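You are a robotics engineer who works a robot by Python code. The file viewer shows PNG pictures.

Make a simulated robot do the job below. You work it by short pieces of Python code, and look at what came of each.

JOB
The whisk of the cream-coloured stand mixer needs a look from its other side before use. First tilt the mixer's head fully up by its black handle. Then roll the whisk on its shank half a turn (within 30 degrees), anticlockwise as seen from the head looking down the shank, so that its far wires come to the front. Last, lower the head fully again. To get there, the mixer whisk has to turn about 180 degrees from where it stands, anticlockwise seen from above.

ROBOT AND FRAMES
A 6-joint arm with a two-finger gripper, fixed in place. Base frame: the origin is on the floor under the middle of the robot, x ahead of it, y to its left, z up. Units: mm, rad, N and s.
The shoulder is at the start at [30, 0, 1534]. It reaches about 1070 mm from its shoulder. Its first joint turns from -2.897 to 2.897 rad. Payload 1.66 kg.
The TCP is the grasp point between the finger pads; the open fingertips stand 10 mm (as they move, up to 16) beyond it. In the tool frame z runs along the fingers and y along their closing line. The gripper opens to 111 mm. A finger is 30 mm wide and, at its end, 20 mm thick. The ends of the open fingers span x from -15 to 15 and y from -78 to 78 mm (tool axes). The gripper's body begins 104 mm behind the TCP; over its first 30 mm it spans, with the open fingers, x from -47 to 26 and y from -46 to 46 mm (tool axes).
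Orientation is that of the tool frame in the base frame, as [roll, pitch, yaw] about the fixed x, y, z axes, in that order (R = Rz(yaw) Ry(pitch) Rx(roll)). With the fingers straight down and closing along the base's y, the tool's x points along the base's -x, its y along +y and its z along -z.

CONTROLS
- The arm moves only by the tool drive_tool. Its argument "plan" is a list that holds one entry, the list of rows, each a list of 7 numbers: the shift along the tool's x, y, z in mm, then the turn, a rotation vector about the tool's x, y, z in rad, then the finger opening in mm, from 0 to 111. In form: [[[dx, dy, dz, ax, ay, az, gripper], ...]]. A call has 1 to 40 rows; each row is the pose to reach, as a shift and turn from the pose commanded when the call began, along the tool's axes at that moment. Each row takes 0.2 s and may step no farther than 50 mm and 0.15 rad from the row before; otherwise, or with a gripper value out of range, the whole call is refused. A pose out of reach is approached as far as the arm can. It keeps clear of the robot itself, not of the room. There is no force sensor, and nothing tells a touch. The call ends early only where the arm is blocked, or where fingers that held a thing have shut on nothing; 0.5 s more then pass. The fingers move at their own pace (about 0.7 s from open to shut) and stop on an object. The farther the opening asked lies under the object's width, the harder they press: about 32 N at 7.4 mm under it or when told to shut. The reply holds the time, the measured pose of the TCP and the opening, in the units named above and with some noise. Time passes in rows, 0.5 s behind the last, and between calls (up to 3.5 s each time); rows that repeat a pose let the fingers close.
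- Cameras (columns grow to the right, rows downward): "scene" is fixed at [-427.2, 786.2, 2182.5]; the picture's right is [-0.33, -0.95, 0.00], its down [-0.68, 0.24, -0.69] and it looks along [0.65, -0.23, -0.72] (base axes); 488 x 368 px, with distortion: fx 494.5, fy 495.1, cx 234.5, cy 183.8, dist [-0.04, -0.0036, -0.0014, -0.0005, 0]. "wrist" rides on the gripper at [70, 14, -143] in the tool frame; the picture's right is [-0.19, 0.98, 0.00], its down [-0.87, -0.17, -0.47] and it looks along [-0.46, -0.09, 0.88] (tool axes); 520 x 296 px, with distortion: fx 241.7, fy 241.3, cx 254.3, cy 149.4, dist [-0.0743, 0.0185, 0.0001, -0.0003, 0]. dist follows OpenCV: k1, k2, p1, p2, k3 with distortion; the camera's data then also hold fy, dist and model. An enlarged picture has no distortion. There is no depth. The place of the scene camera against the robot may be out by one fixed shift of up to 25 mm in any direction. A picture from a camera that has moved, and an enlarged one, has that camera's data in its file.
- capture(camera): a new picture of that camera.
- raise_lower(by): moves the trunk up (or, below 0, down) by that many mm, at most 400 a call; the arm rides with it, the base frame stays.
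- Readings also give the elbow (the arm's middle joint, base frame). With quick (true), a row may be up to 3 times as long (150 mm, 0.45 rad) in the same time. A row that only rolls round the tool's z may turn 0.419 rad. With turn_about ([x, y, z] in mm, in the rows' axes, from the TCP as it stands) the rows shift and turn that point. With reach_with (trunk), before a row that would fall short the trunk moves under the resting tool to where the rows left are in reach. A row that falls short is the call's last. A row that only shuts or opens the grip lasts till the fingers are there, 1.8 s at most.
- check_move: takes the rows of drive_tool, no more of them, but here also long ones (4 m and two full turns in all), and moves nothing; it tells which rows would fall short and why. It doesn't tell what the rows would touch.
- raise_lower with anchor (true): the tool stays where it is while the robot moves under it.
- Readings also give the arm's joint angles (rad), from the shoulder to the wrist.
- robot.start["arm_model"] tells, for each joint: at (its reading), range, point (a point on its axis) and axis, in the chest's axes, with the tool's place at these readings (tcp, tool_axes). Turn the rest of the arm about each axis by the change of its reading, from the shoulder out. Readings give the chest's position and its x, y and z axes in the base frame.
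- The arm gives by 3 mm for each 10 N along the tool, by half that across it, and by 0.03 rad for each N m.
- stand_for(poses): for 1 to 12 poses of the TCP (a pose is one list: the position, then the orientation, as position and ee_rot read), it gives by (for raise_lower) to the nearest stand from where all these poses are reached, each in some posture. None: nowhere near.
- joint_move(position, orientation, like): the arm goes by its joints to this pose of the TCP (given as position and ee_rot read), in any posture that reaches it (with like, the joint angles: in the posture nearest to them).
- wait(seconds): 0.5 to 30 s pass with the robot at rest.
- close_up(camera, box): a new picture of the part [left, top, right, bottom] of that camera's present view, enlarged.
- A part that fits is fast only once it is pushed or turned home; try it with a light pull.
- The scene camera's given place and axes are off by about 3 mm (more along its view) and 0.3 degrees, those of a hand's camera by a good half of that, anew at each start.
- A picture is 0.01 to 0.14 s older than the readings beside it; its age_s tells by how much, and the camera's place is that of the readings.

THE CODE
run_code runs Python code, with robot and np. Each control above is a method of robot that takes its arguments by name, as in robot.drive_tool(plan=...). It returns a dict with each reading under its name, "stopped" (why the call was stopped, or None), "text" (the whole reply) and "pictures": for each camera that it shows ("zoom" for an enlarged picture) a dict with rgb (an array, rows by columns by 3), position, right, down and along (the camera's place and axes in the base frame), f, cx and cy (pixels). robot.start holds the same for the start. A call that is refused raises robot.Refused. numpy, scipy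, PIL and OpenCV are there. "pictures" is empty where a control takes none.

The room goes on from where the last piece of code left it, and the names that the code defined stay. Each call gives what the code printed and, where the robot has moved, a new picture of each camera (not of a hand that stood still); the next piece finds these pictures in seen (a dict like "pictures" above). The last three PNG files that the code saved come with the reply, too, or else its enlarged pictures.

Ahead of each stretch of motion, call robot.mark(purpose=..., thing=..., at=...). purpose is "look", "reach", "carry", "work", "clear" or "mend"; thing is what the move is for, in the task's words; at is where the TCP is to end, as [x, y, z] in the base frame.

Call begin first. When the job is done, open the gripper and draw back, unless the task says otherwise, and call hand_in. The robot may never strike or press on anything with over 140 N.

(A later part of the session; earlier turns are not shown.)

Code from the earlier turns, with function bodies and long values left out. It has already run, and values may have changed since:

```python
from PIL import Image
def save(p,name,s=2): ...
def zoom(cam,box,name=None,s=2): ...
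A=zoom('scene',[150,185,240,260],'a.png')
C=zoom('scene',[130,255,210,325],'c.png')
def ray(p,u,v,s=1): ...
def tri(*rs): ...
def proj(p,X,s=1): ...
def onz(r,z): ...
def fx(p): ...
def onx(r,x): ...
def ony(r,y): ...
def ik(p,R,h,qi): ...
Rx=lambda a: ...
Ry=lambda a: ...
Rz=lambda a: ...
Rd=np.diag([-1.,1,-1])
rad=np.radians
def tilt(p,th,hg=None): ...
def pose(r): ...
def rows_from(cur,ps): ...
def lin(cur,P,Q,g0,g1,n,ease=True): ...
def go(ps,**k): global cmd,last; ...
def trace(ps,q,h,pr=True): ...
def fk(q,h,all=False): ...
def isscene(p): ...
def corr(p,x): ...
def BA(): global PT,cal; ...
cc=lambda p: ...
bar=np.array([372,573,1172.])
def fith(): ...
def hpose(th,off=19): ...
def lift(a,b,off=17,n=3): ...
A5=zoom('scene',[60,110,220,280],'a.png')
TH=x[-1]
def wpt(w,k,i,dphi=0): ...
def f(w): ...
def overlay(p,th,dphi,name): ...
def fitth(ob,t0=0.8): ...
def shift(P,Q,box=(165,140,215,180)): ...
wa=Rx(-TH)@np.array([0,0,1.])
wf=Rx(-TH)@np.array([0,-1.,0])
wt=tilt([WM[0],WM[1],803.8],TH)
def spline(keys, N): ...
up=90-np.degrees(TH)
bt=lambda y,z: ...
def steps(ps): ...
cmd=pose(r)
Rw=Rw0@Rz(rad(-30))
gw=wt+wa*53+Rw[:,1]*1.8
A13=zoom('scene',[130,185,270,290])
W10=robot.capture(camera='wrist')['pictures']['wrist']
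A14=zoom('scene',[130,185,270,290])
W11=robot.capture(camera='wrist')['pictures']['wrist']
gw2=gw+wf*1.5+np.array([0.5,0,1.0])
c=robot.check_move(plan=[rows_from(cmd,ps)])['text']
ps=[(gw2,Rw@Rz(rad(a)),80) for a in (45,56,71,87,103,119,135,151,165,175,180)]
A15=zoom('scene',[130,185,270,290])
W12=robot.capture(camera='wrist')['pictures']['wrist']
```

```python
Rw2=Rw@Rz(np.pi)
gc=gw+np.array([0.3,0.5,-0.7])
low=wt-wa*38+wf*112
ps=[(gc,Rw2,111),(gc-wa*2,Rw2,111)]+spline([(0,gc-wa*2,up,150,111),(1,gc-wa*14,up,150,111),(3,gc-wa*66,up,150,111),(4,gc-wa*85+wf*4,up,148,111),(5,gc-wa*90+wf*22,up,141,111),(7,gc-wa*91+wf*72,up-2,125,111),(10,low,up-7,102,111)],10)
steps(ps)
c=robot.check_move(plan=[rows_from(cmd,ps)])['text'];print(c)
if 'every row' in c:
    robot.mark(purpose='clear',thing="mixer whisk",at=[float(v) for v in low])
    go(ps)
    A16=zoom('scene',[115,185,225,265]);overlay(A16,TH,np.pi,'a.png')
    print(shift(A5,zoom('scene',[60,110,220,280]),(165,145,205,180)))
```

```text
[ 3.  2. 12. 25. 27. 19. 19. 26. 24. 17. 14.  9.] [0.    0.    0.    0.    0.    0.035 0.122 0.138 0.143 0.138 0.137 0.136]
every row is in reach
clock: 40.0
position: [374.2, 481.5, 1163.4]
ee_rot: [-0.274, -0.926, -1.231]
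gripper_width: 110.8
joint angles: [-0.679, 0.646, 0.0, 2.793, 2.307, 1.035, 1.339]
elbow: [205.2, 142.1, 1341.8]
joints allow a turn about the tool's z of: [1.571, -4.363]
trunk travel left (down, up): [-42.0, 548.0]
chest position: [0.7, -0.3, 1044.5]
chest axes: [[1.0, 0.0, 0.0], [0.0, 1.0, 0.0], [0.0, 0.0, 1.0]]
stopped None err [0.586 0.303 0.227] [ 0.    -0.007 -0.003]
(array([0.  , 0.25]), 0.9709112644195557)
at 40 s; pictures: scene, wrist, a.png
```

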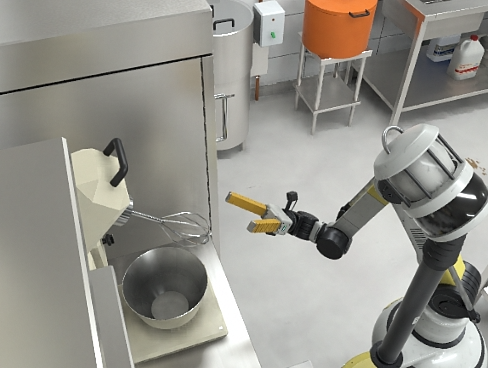

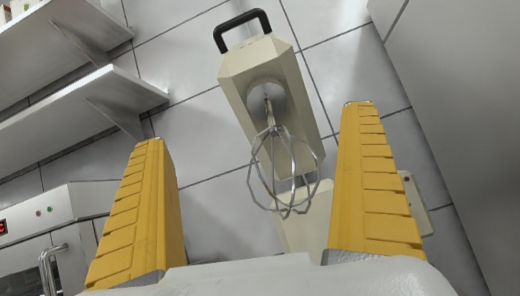

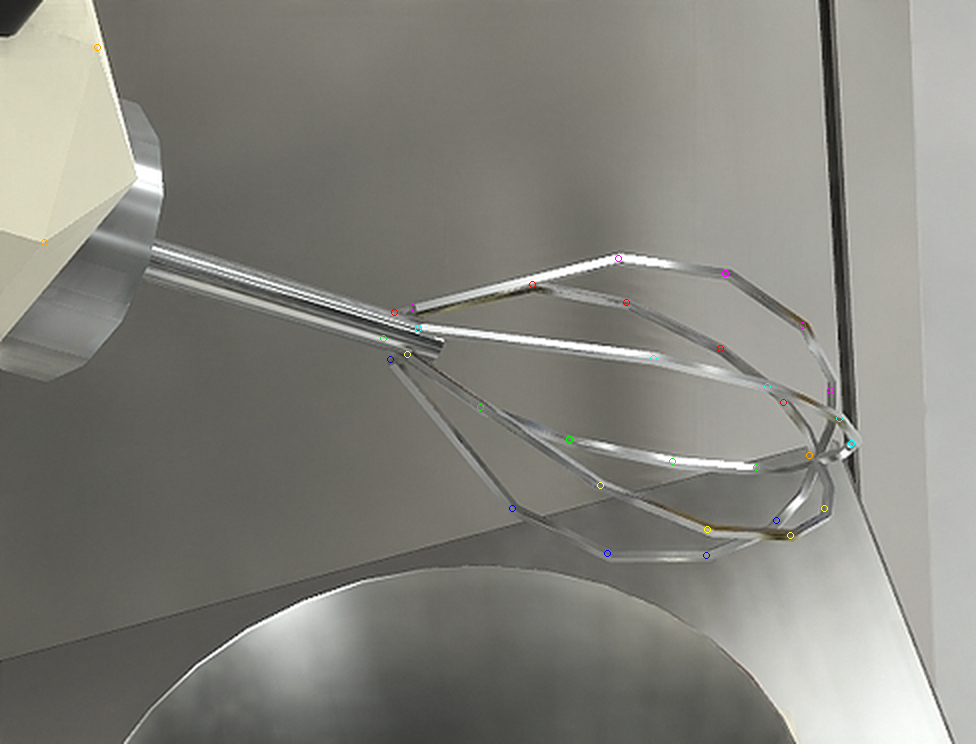

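```python
def hp(th,off=13,g=5):
    R=Rx(rad(75)-0.5*th)@Rd
    return (tilt(bar,th)+R[:,2]*off,R,g)
gh=hp(TH,10)
robot.mark(purpose='reach',thing="black handle of the mixer's head",at=[float(v) for v in gh[0]])
r=robot.raise_lower(by=266);print(r['text']);cmd=pose(r);last=r
pt_=-15-0.5*np.degrees(TH)
ps=spline([(0,cmd[0],up-7,102,111),(8,[372,580,1480],-4,50,85),(17,hp(TH,-50)[0],pt_,0,58)],17);steps(ps)
c=robot.check_move(plan=[rows_from(cmd,ps+[gh])])['text'];print(c)
if 'every row' in c and not r['stopped']:
    go(ps)
W13=robot.capture(camera='wrist')['pictures']['wrist'];overlay(W13,TH,np.pi,'w.png')
```

```text
clock: 44.0
position: [373.7, 480.9, 1428.4]
ee_rot: [-0.278, -0.925, -1.226]
gripper_width: 110.8
joint angles: [-0.681, 0.649, 0.0, 2.798, 2.309, 1.035, 1.339]
elbow: [205.2, 141.0, 1607.2]
trunk travel left (down, up): [-308.0, 282.0]
chest position: [-0.2, -0.4, 1311.3]
chest axes: [[1.0, 0.0, 0.0001], [0.0, 1.0, 0.0], [-0.0001, 0.0, 1.0]]
[14. 14. 14. 14. 14. 14. 14. 14. 14. 15. 15. 15. 16. 16. 17. 17. 17.] [0.149 0.15  0.147 0.144 0.141 0.138 0.135 0.131 0.128 0.126 0.124 0.121
 0.119 0.116 0.113 0.11  0.107]
every row is in reach
clock: 47.8
position: [370.4, 722.2, 1492.2]
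ee_rot: [2.25, -0.004, -3.133]
gripper_width: 58.4
joint angles: [-0.995, 0.515, 0.0, 1.534, 0.604, 0.867, 0.761]
elbow: [130.6, 154.5, 1637.0]
joints allow a turn about the tool's z of: [2.094, -3.665]
trunk travel left (down, up): [-308.0, 282.0]
chest position: [-0.4, -0.7, 1311.4]
chest axes: [[1.0, 0.0, 0.0002], [0.0, 1.0, 0.0002], [-0.0002, -0.0002, 1.0]]
stopped None err [-1.6    1.11   0.579] [-0.001  0.004  0.009]
at 48 s; pictures: scene, wrist, w.png
```

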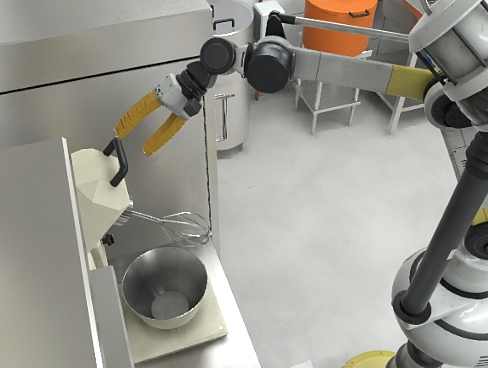

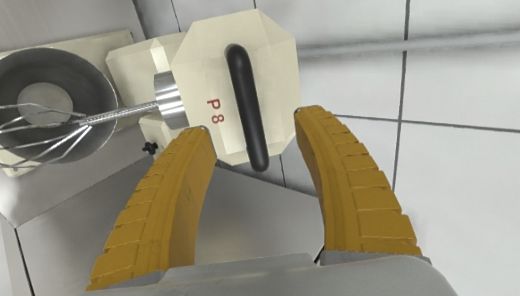

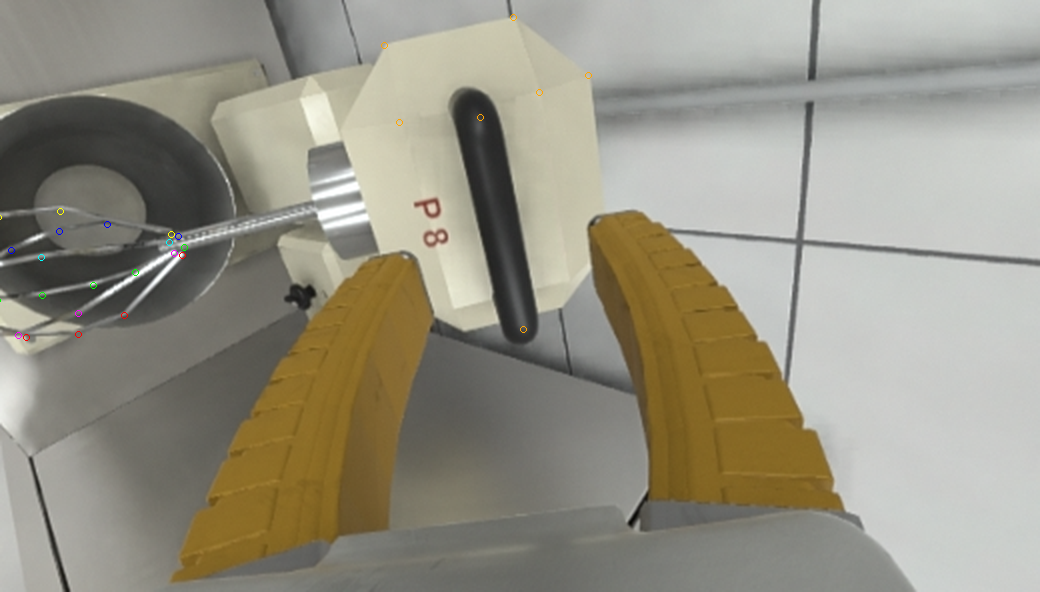

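```python
cmd=pose(last)
gh=hp(TH,9)
ps=lin(cmd,gh[0],gh[1],58,46,4)+[gh]
robot.mark(purpose='reach',thing="black handle of the mixer's head",at=[float(v) for v in gh[0]])
r=go(ps)
if not r['stopped'] and 3<r['gripper_width']<20 and np.linalg.norm(pose(r)[0]-cmd[0])<9:
    N=22;s=np.arange(1,N+1)/N;s=0.25*s+0.75*(3*s*s-2*s**3)
    ps=[hp(TH*(1-v),min(13,10+i)) for i,v in enumerate(s)];steps(ps)
    c=robot.check_move(plan=[rows_from(cmd,ps)])['text'];print(c)
    if 'every row' in c:
        robot.mark(purpose='work',thing="mixer's head, lowered by its black handle",at=[float(v) for v in ps[-1][0]])
        go(ps)
A17=zoom('scene',[150,185,240,260]);overlay(A17,0,np.pi,'a.png');W14=robot.capture(camera='wrist')['pictures']['wrist'];overlay(W14,0,np.pi,'w.png')
print(shift(A,A17,(160,170,240,320)))
```

```text
clock: 49.8
position: [373.2, 767.3, 1453.9]
ee_rot: [2.247, 0.0, 3.138]
gripper_width: 8.9
joint angles: [-1.031, 0.628, 0.0, 1.581, 0.567, 0.834, 0.812]
elbow: [142.7, 188.5, 1613.5]
joints allow a turn about the tool's z of: [2.094, -3.84]
trunk travel left (down, up): [-308.0, 282.0]
chest position: [0.1, -0.1, 1311.4]
chest axes: [[1.0, 0.0, -0.0001], [0.0, 1.0, -0.0002], [0.0001, 0.0002, 1.0]]
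stopped None err [ 1.2    0.253 -0.722] [ 0.002 -0.    -0.004]
[ 5.  8. 11. 13. 16. 17. 19. 20. 21. 21. 22. 22. 21. 21. 20. 19. 17. 16.
 13. 11.  8.  6.] [0.007 0.01  0.013 0.016 0.019 0.021 0.022 0.024 0.025 0.026 0.026 0.026
 0.026 0.025 0.024 0.022 0.021 0.019 0.016 0.013 0.01  0.007]
every row is in reach
clock: 54.6
position: [371.5, 588.3, 1168.1]
ee_rot: [1.831, -0.001, 3.139]
gripper_width: 1.2
joint angles: [-0.792, 0.841, 0.0, 2.826, 1.208, 0.808, 0.257]
elbow: [225.2, 200.7, 1560.3]
joints allow a turn about the tool's z of: [2.618, -3.142]
trunk travel left (down, up): [-308.0, 282.0]
chest position: [-0.4, -0.3, 1311.4]
chest axes: [[1.0, 0.0, 0.0002], [0.0, 1.0, -0.0001], [-0.0002, 0.0001, 1.0]]
stopped None err [-0.5    2.743 -0.535] [ 0.002  0.001 -0.003]
(array([-1.75, -2.25]), 0.9765601754188538)
at 55 s; pictures: scene, wrist, a.png, w.png
```

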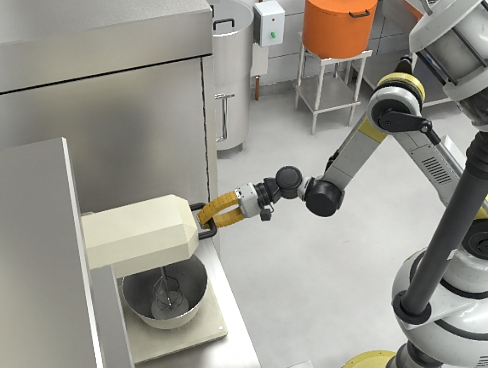

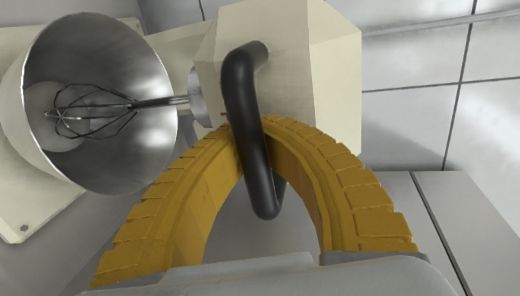

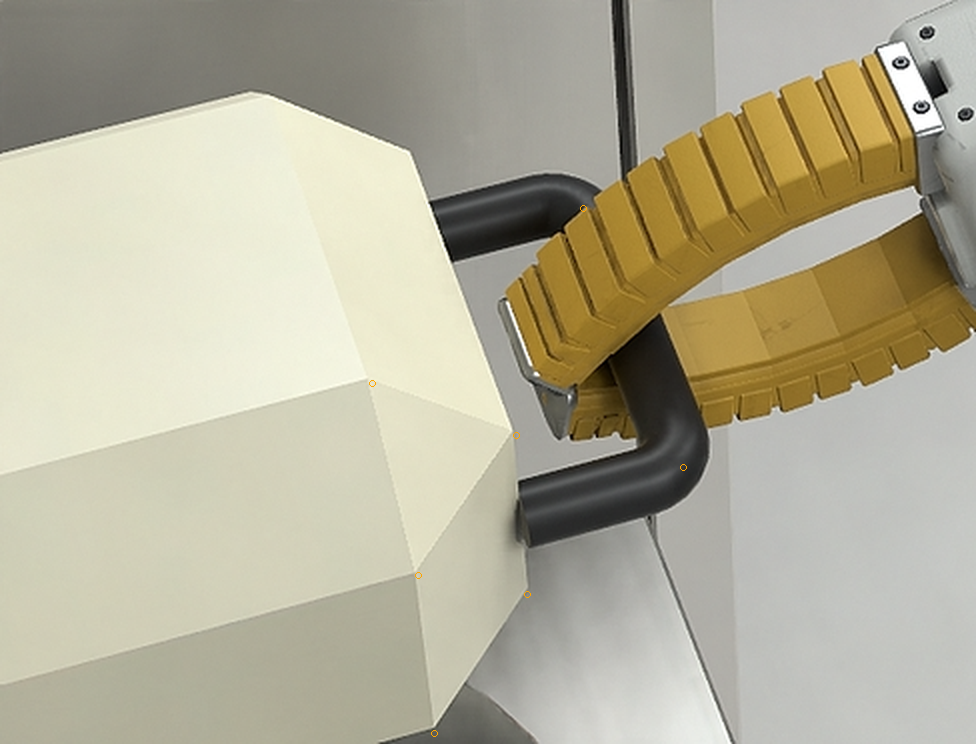

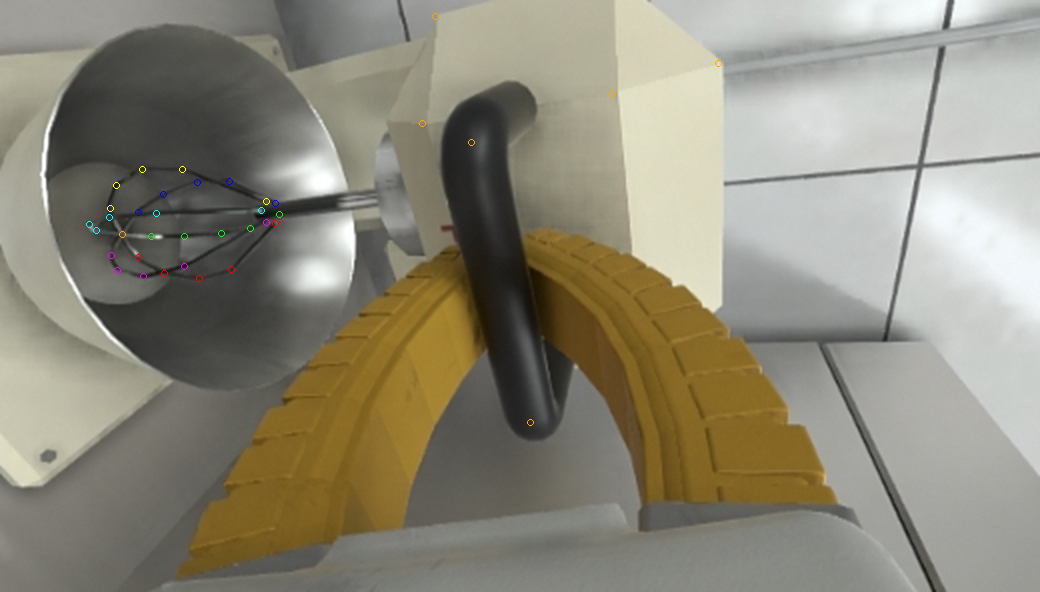

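```python
ps=[hp(rad(t),14) for t in (-0.5,-1.0)]
robot.mark(purpose='work',thing="mixer's head, pressed to its lower stop by the black handle",at=[float(v) for v in ps[-1][0]])
go(ps)
A18=zoom('scene',[150,185,240,260]);overlay(A18,0,np.pi,'a.png')
print(shift(A,A18,(160,170,240,320)))
```

```text
clock: 55.5
position: [372.4, 587.5, 1162.3]
ee_rot: [1.819, 0.007, 3.138]
gripper_width: 6.8
joint angles: [-0.792, 0.864, 0.0, 2.845, 1.222, 0.805, 0.241]
elbow: [231.6, 204.2, 1552.5]
joints allow a turn about the tool's z of: [2.618, -3.142]
trunk travel left (down, up): [-308.0, 282.0]
chest position: [-0.3, -0.3, 1311.4]
chest axes: [[1.0, 0.0, 0.0001], [0.0, 1.0, -0.0001], [-0.0001, 0.0001, 1.0]]
stopped None err [0.4   2.061 1.141] [ 0.005 -0.007 -0.004]
(array([0., 0.]), 0.9925551414489746)
at 56 s; pictures: scene, wrist, a.png
```

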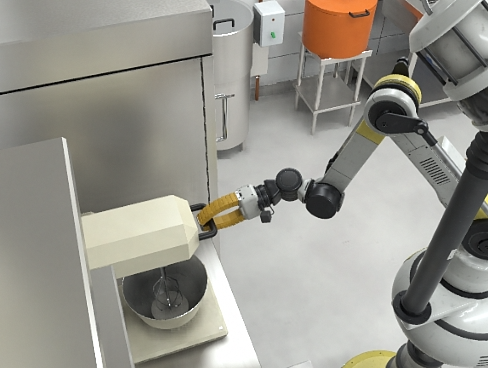

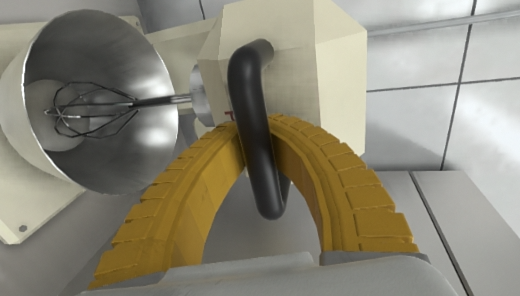

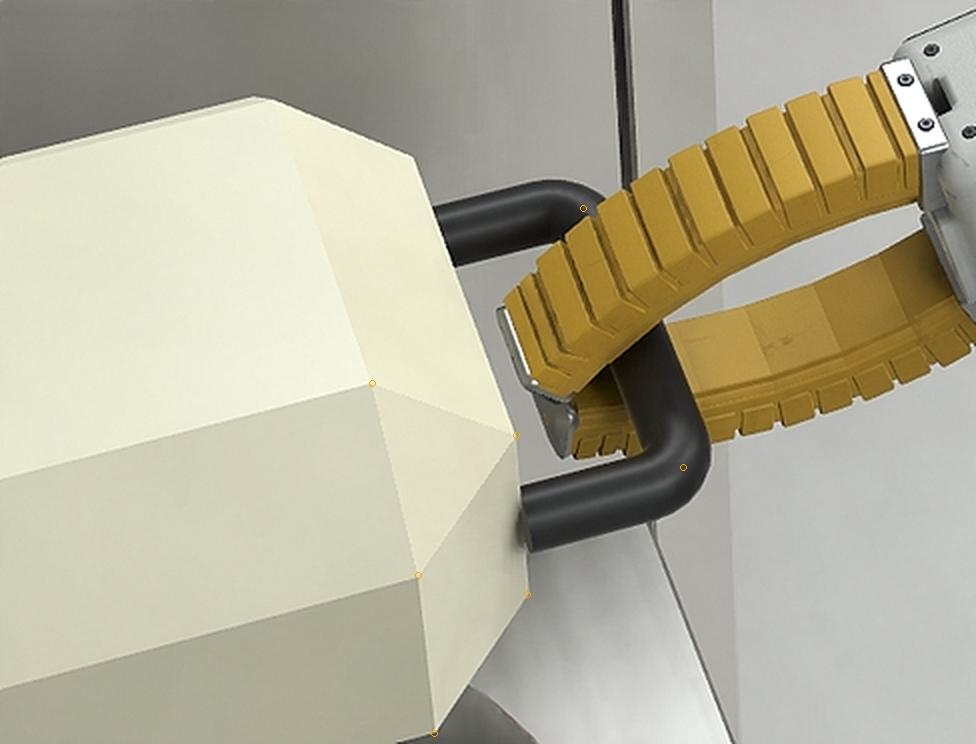

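```python
p0=cmd[0]
ps=[(p0,cmd[1],56)]+spline([(0,p0,-14.5,0,56),(1,[372,577,1166],-15,0,60),(3,[372,535,1182],-15,0,75),(5,[372,495,1215],-18,0,100),(7,[372,475,1245],-20,0,111)],7);steps(ps)
c=robot.check_move(plan=[rows_from(cmd,ps)])['text'];print(c)
if 'every row' in c:
    robot.mark(purpose='clear',thing="black handle of the mixer's head",at=[372,475,1245])
    go(ps)
A19=zoom('scene',[150,185,240,260]);print(shift(A,A19,(160,170,240,320)))
C2=zoom('scene',[130,255,210,325])
Image.fromarray(np.hstack([C['rgb'],C2['rgb']])).resize((1464,558),Image.LANCZOS).save('c.png')
L2=zoom('wrist',[140,20,320,190],'l.png')
```

```text
[ 0. 10. 20. 25. 27. 25. 20. 17.] [0.    0.009 0.    0.    0.021 0.031 0.019 0.015]
every row is in reach
clock: 58.2
position: [371.4, 478.1, 1243.7]
ee_rot: [1.916, 0.002, 3.134]
gripper_width: 110.8
joint angles: [-0.618, 0.48, 0.0, 2.71, 1.154, 0.99, 0.237]
elbow: [171.1, 100.7, 1644.7]
joints allow a turn about the tool's z of: [2.618, -3.142]
trunk travel left (down, up): [-308.0, 282.0]
chest position: [0.3, -0.0, 1311.4]
chest axes: [[1.0, 0.0, -0.0003], [0.0, 1.0, -0.0003], [0.0003, 0.0003, 1.0]]
stopped None err [-0.6  3.1 -1.3] [ 0.004 -0.002 -0.008]
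(array([0., 0.]), 0.9817168712615967)
at 58 s; pictures: scene, wrist, c.png, l.png
```

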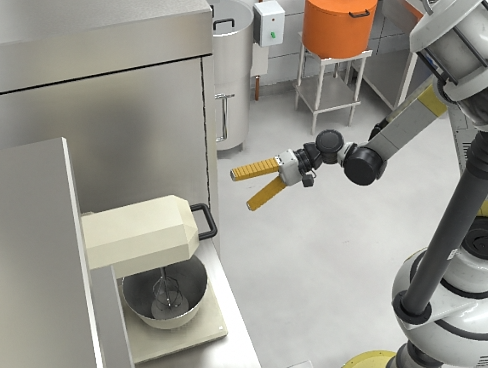

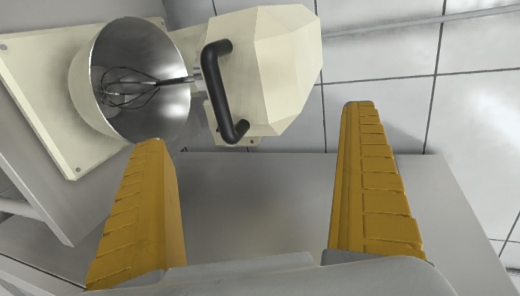

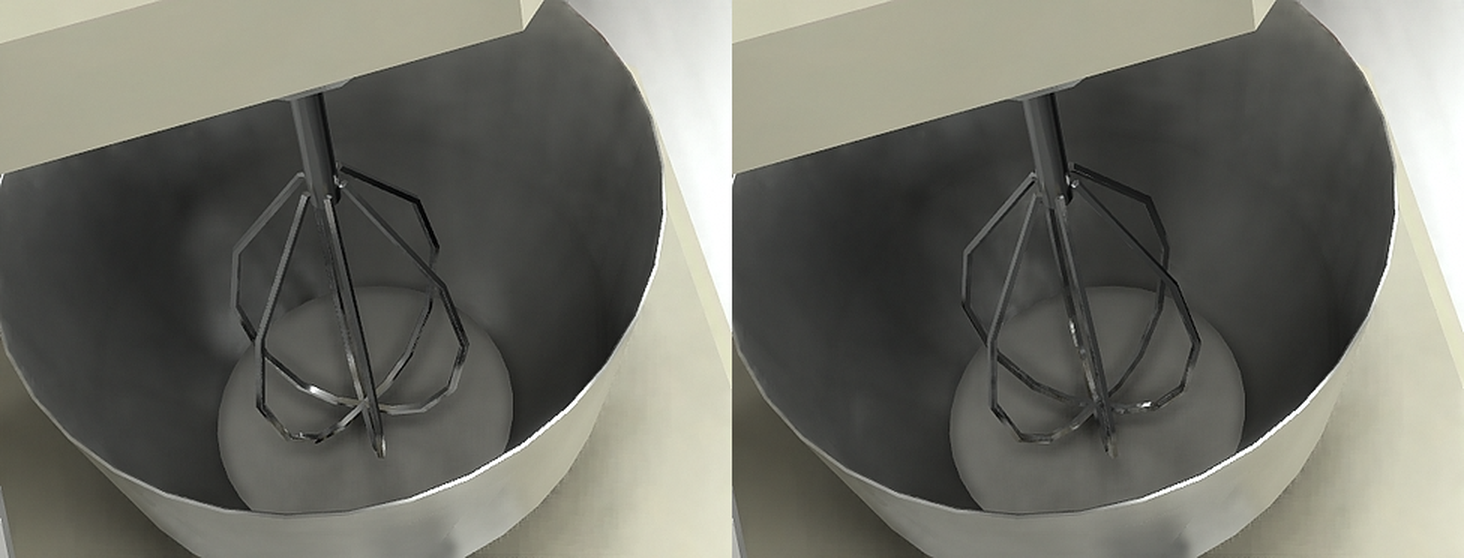

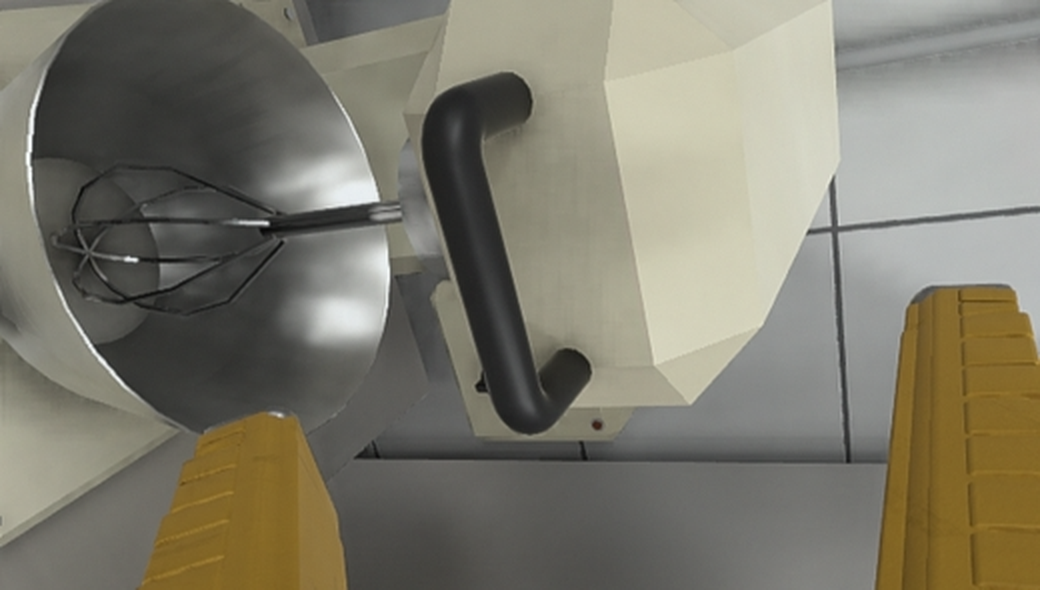

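Request:
hand_in()

```text
Handed in.
```

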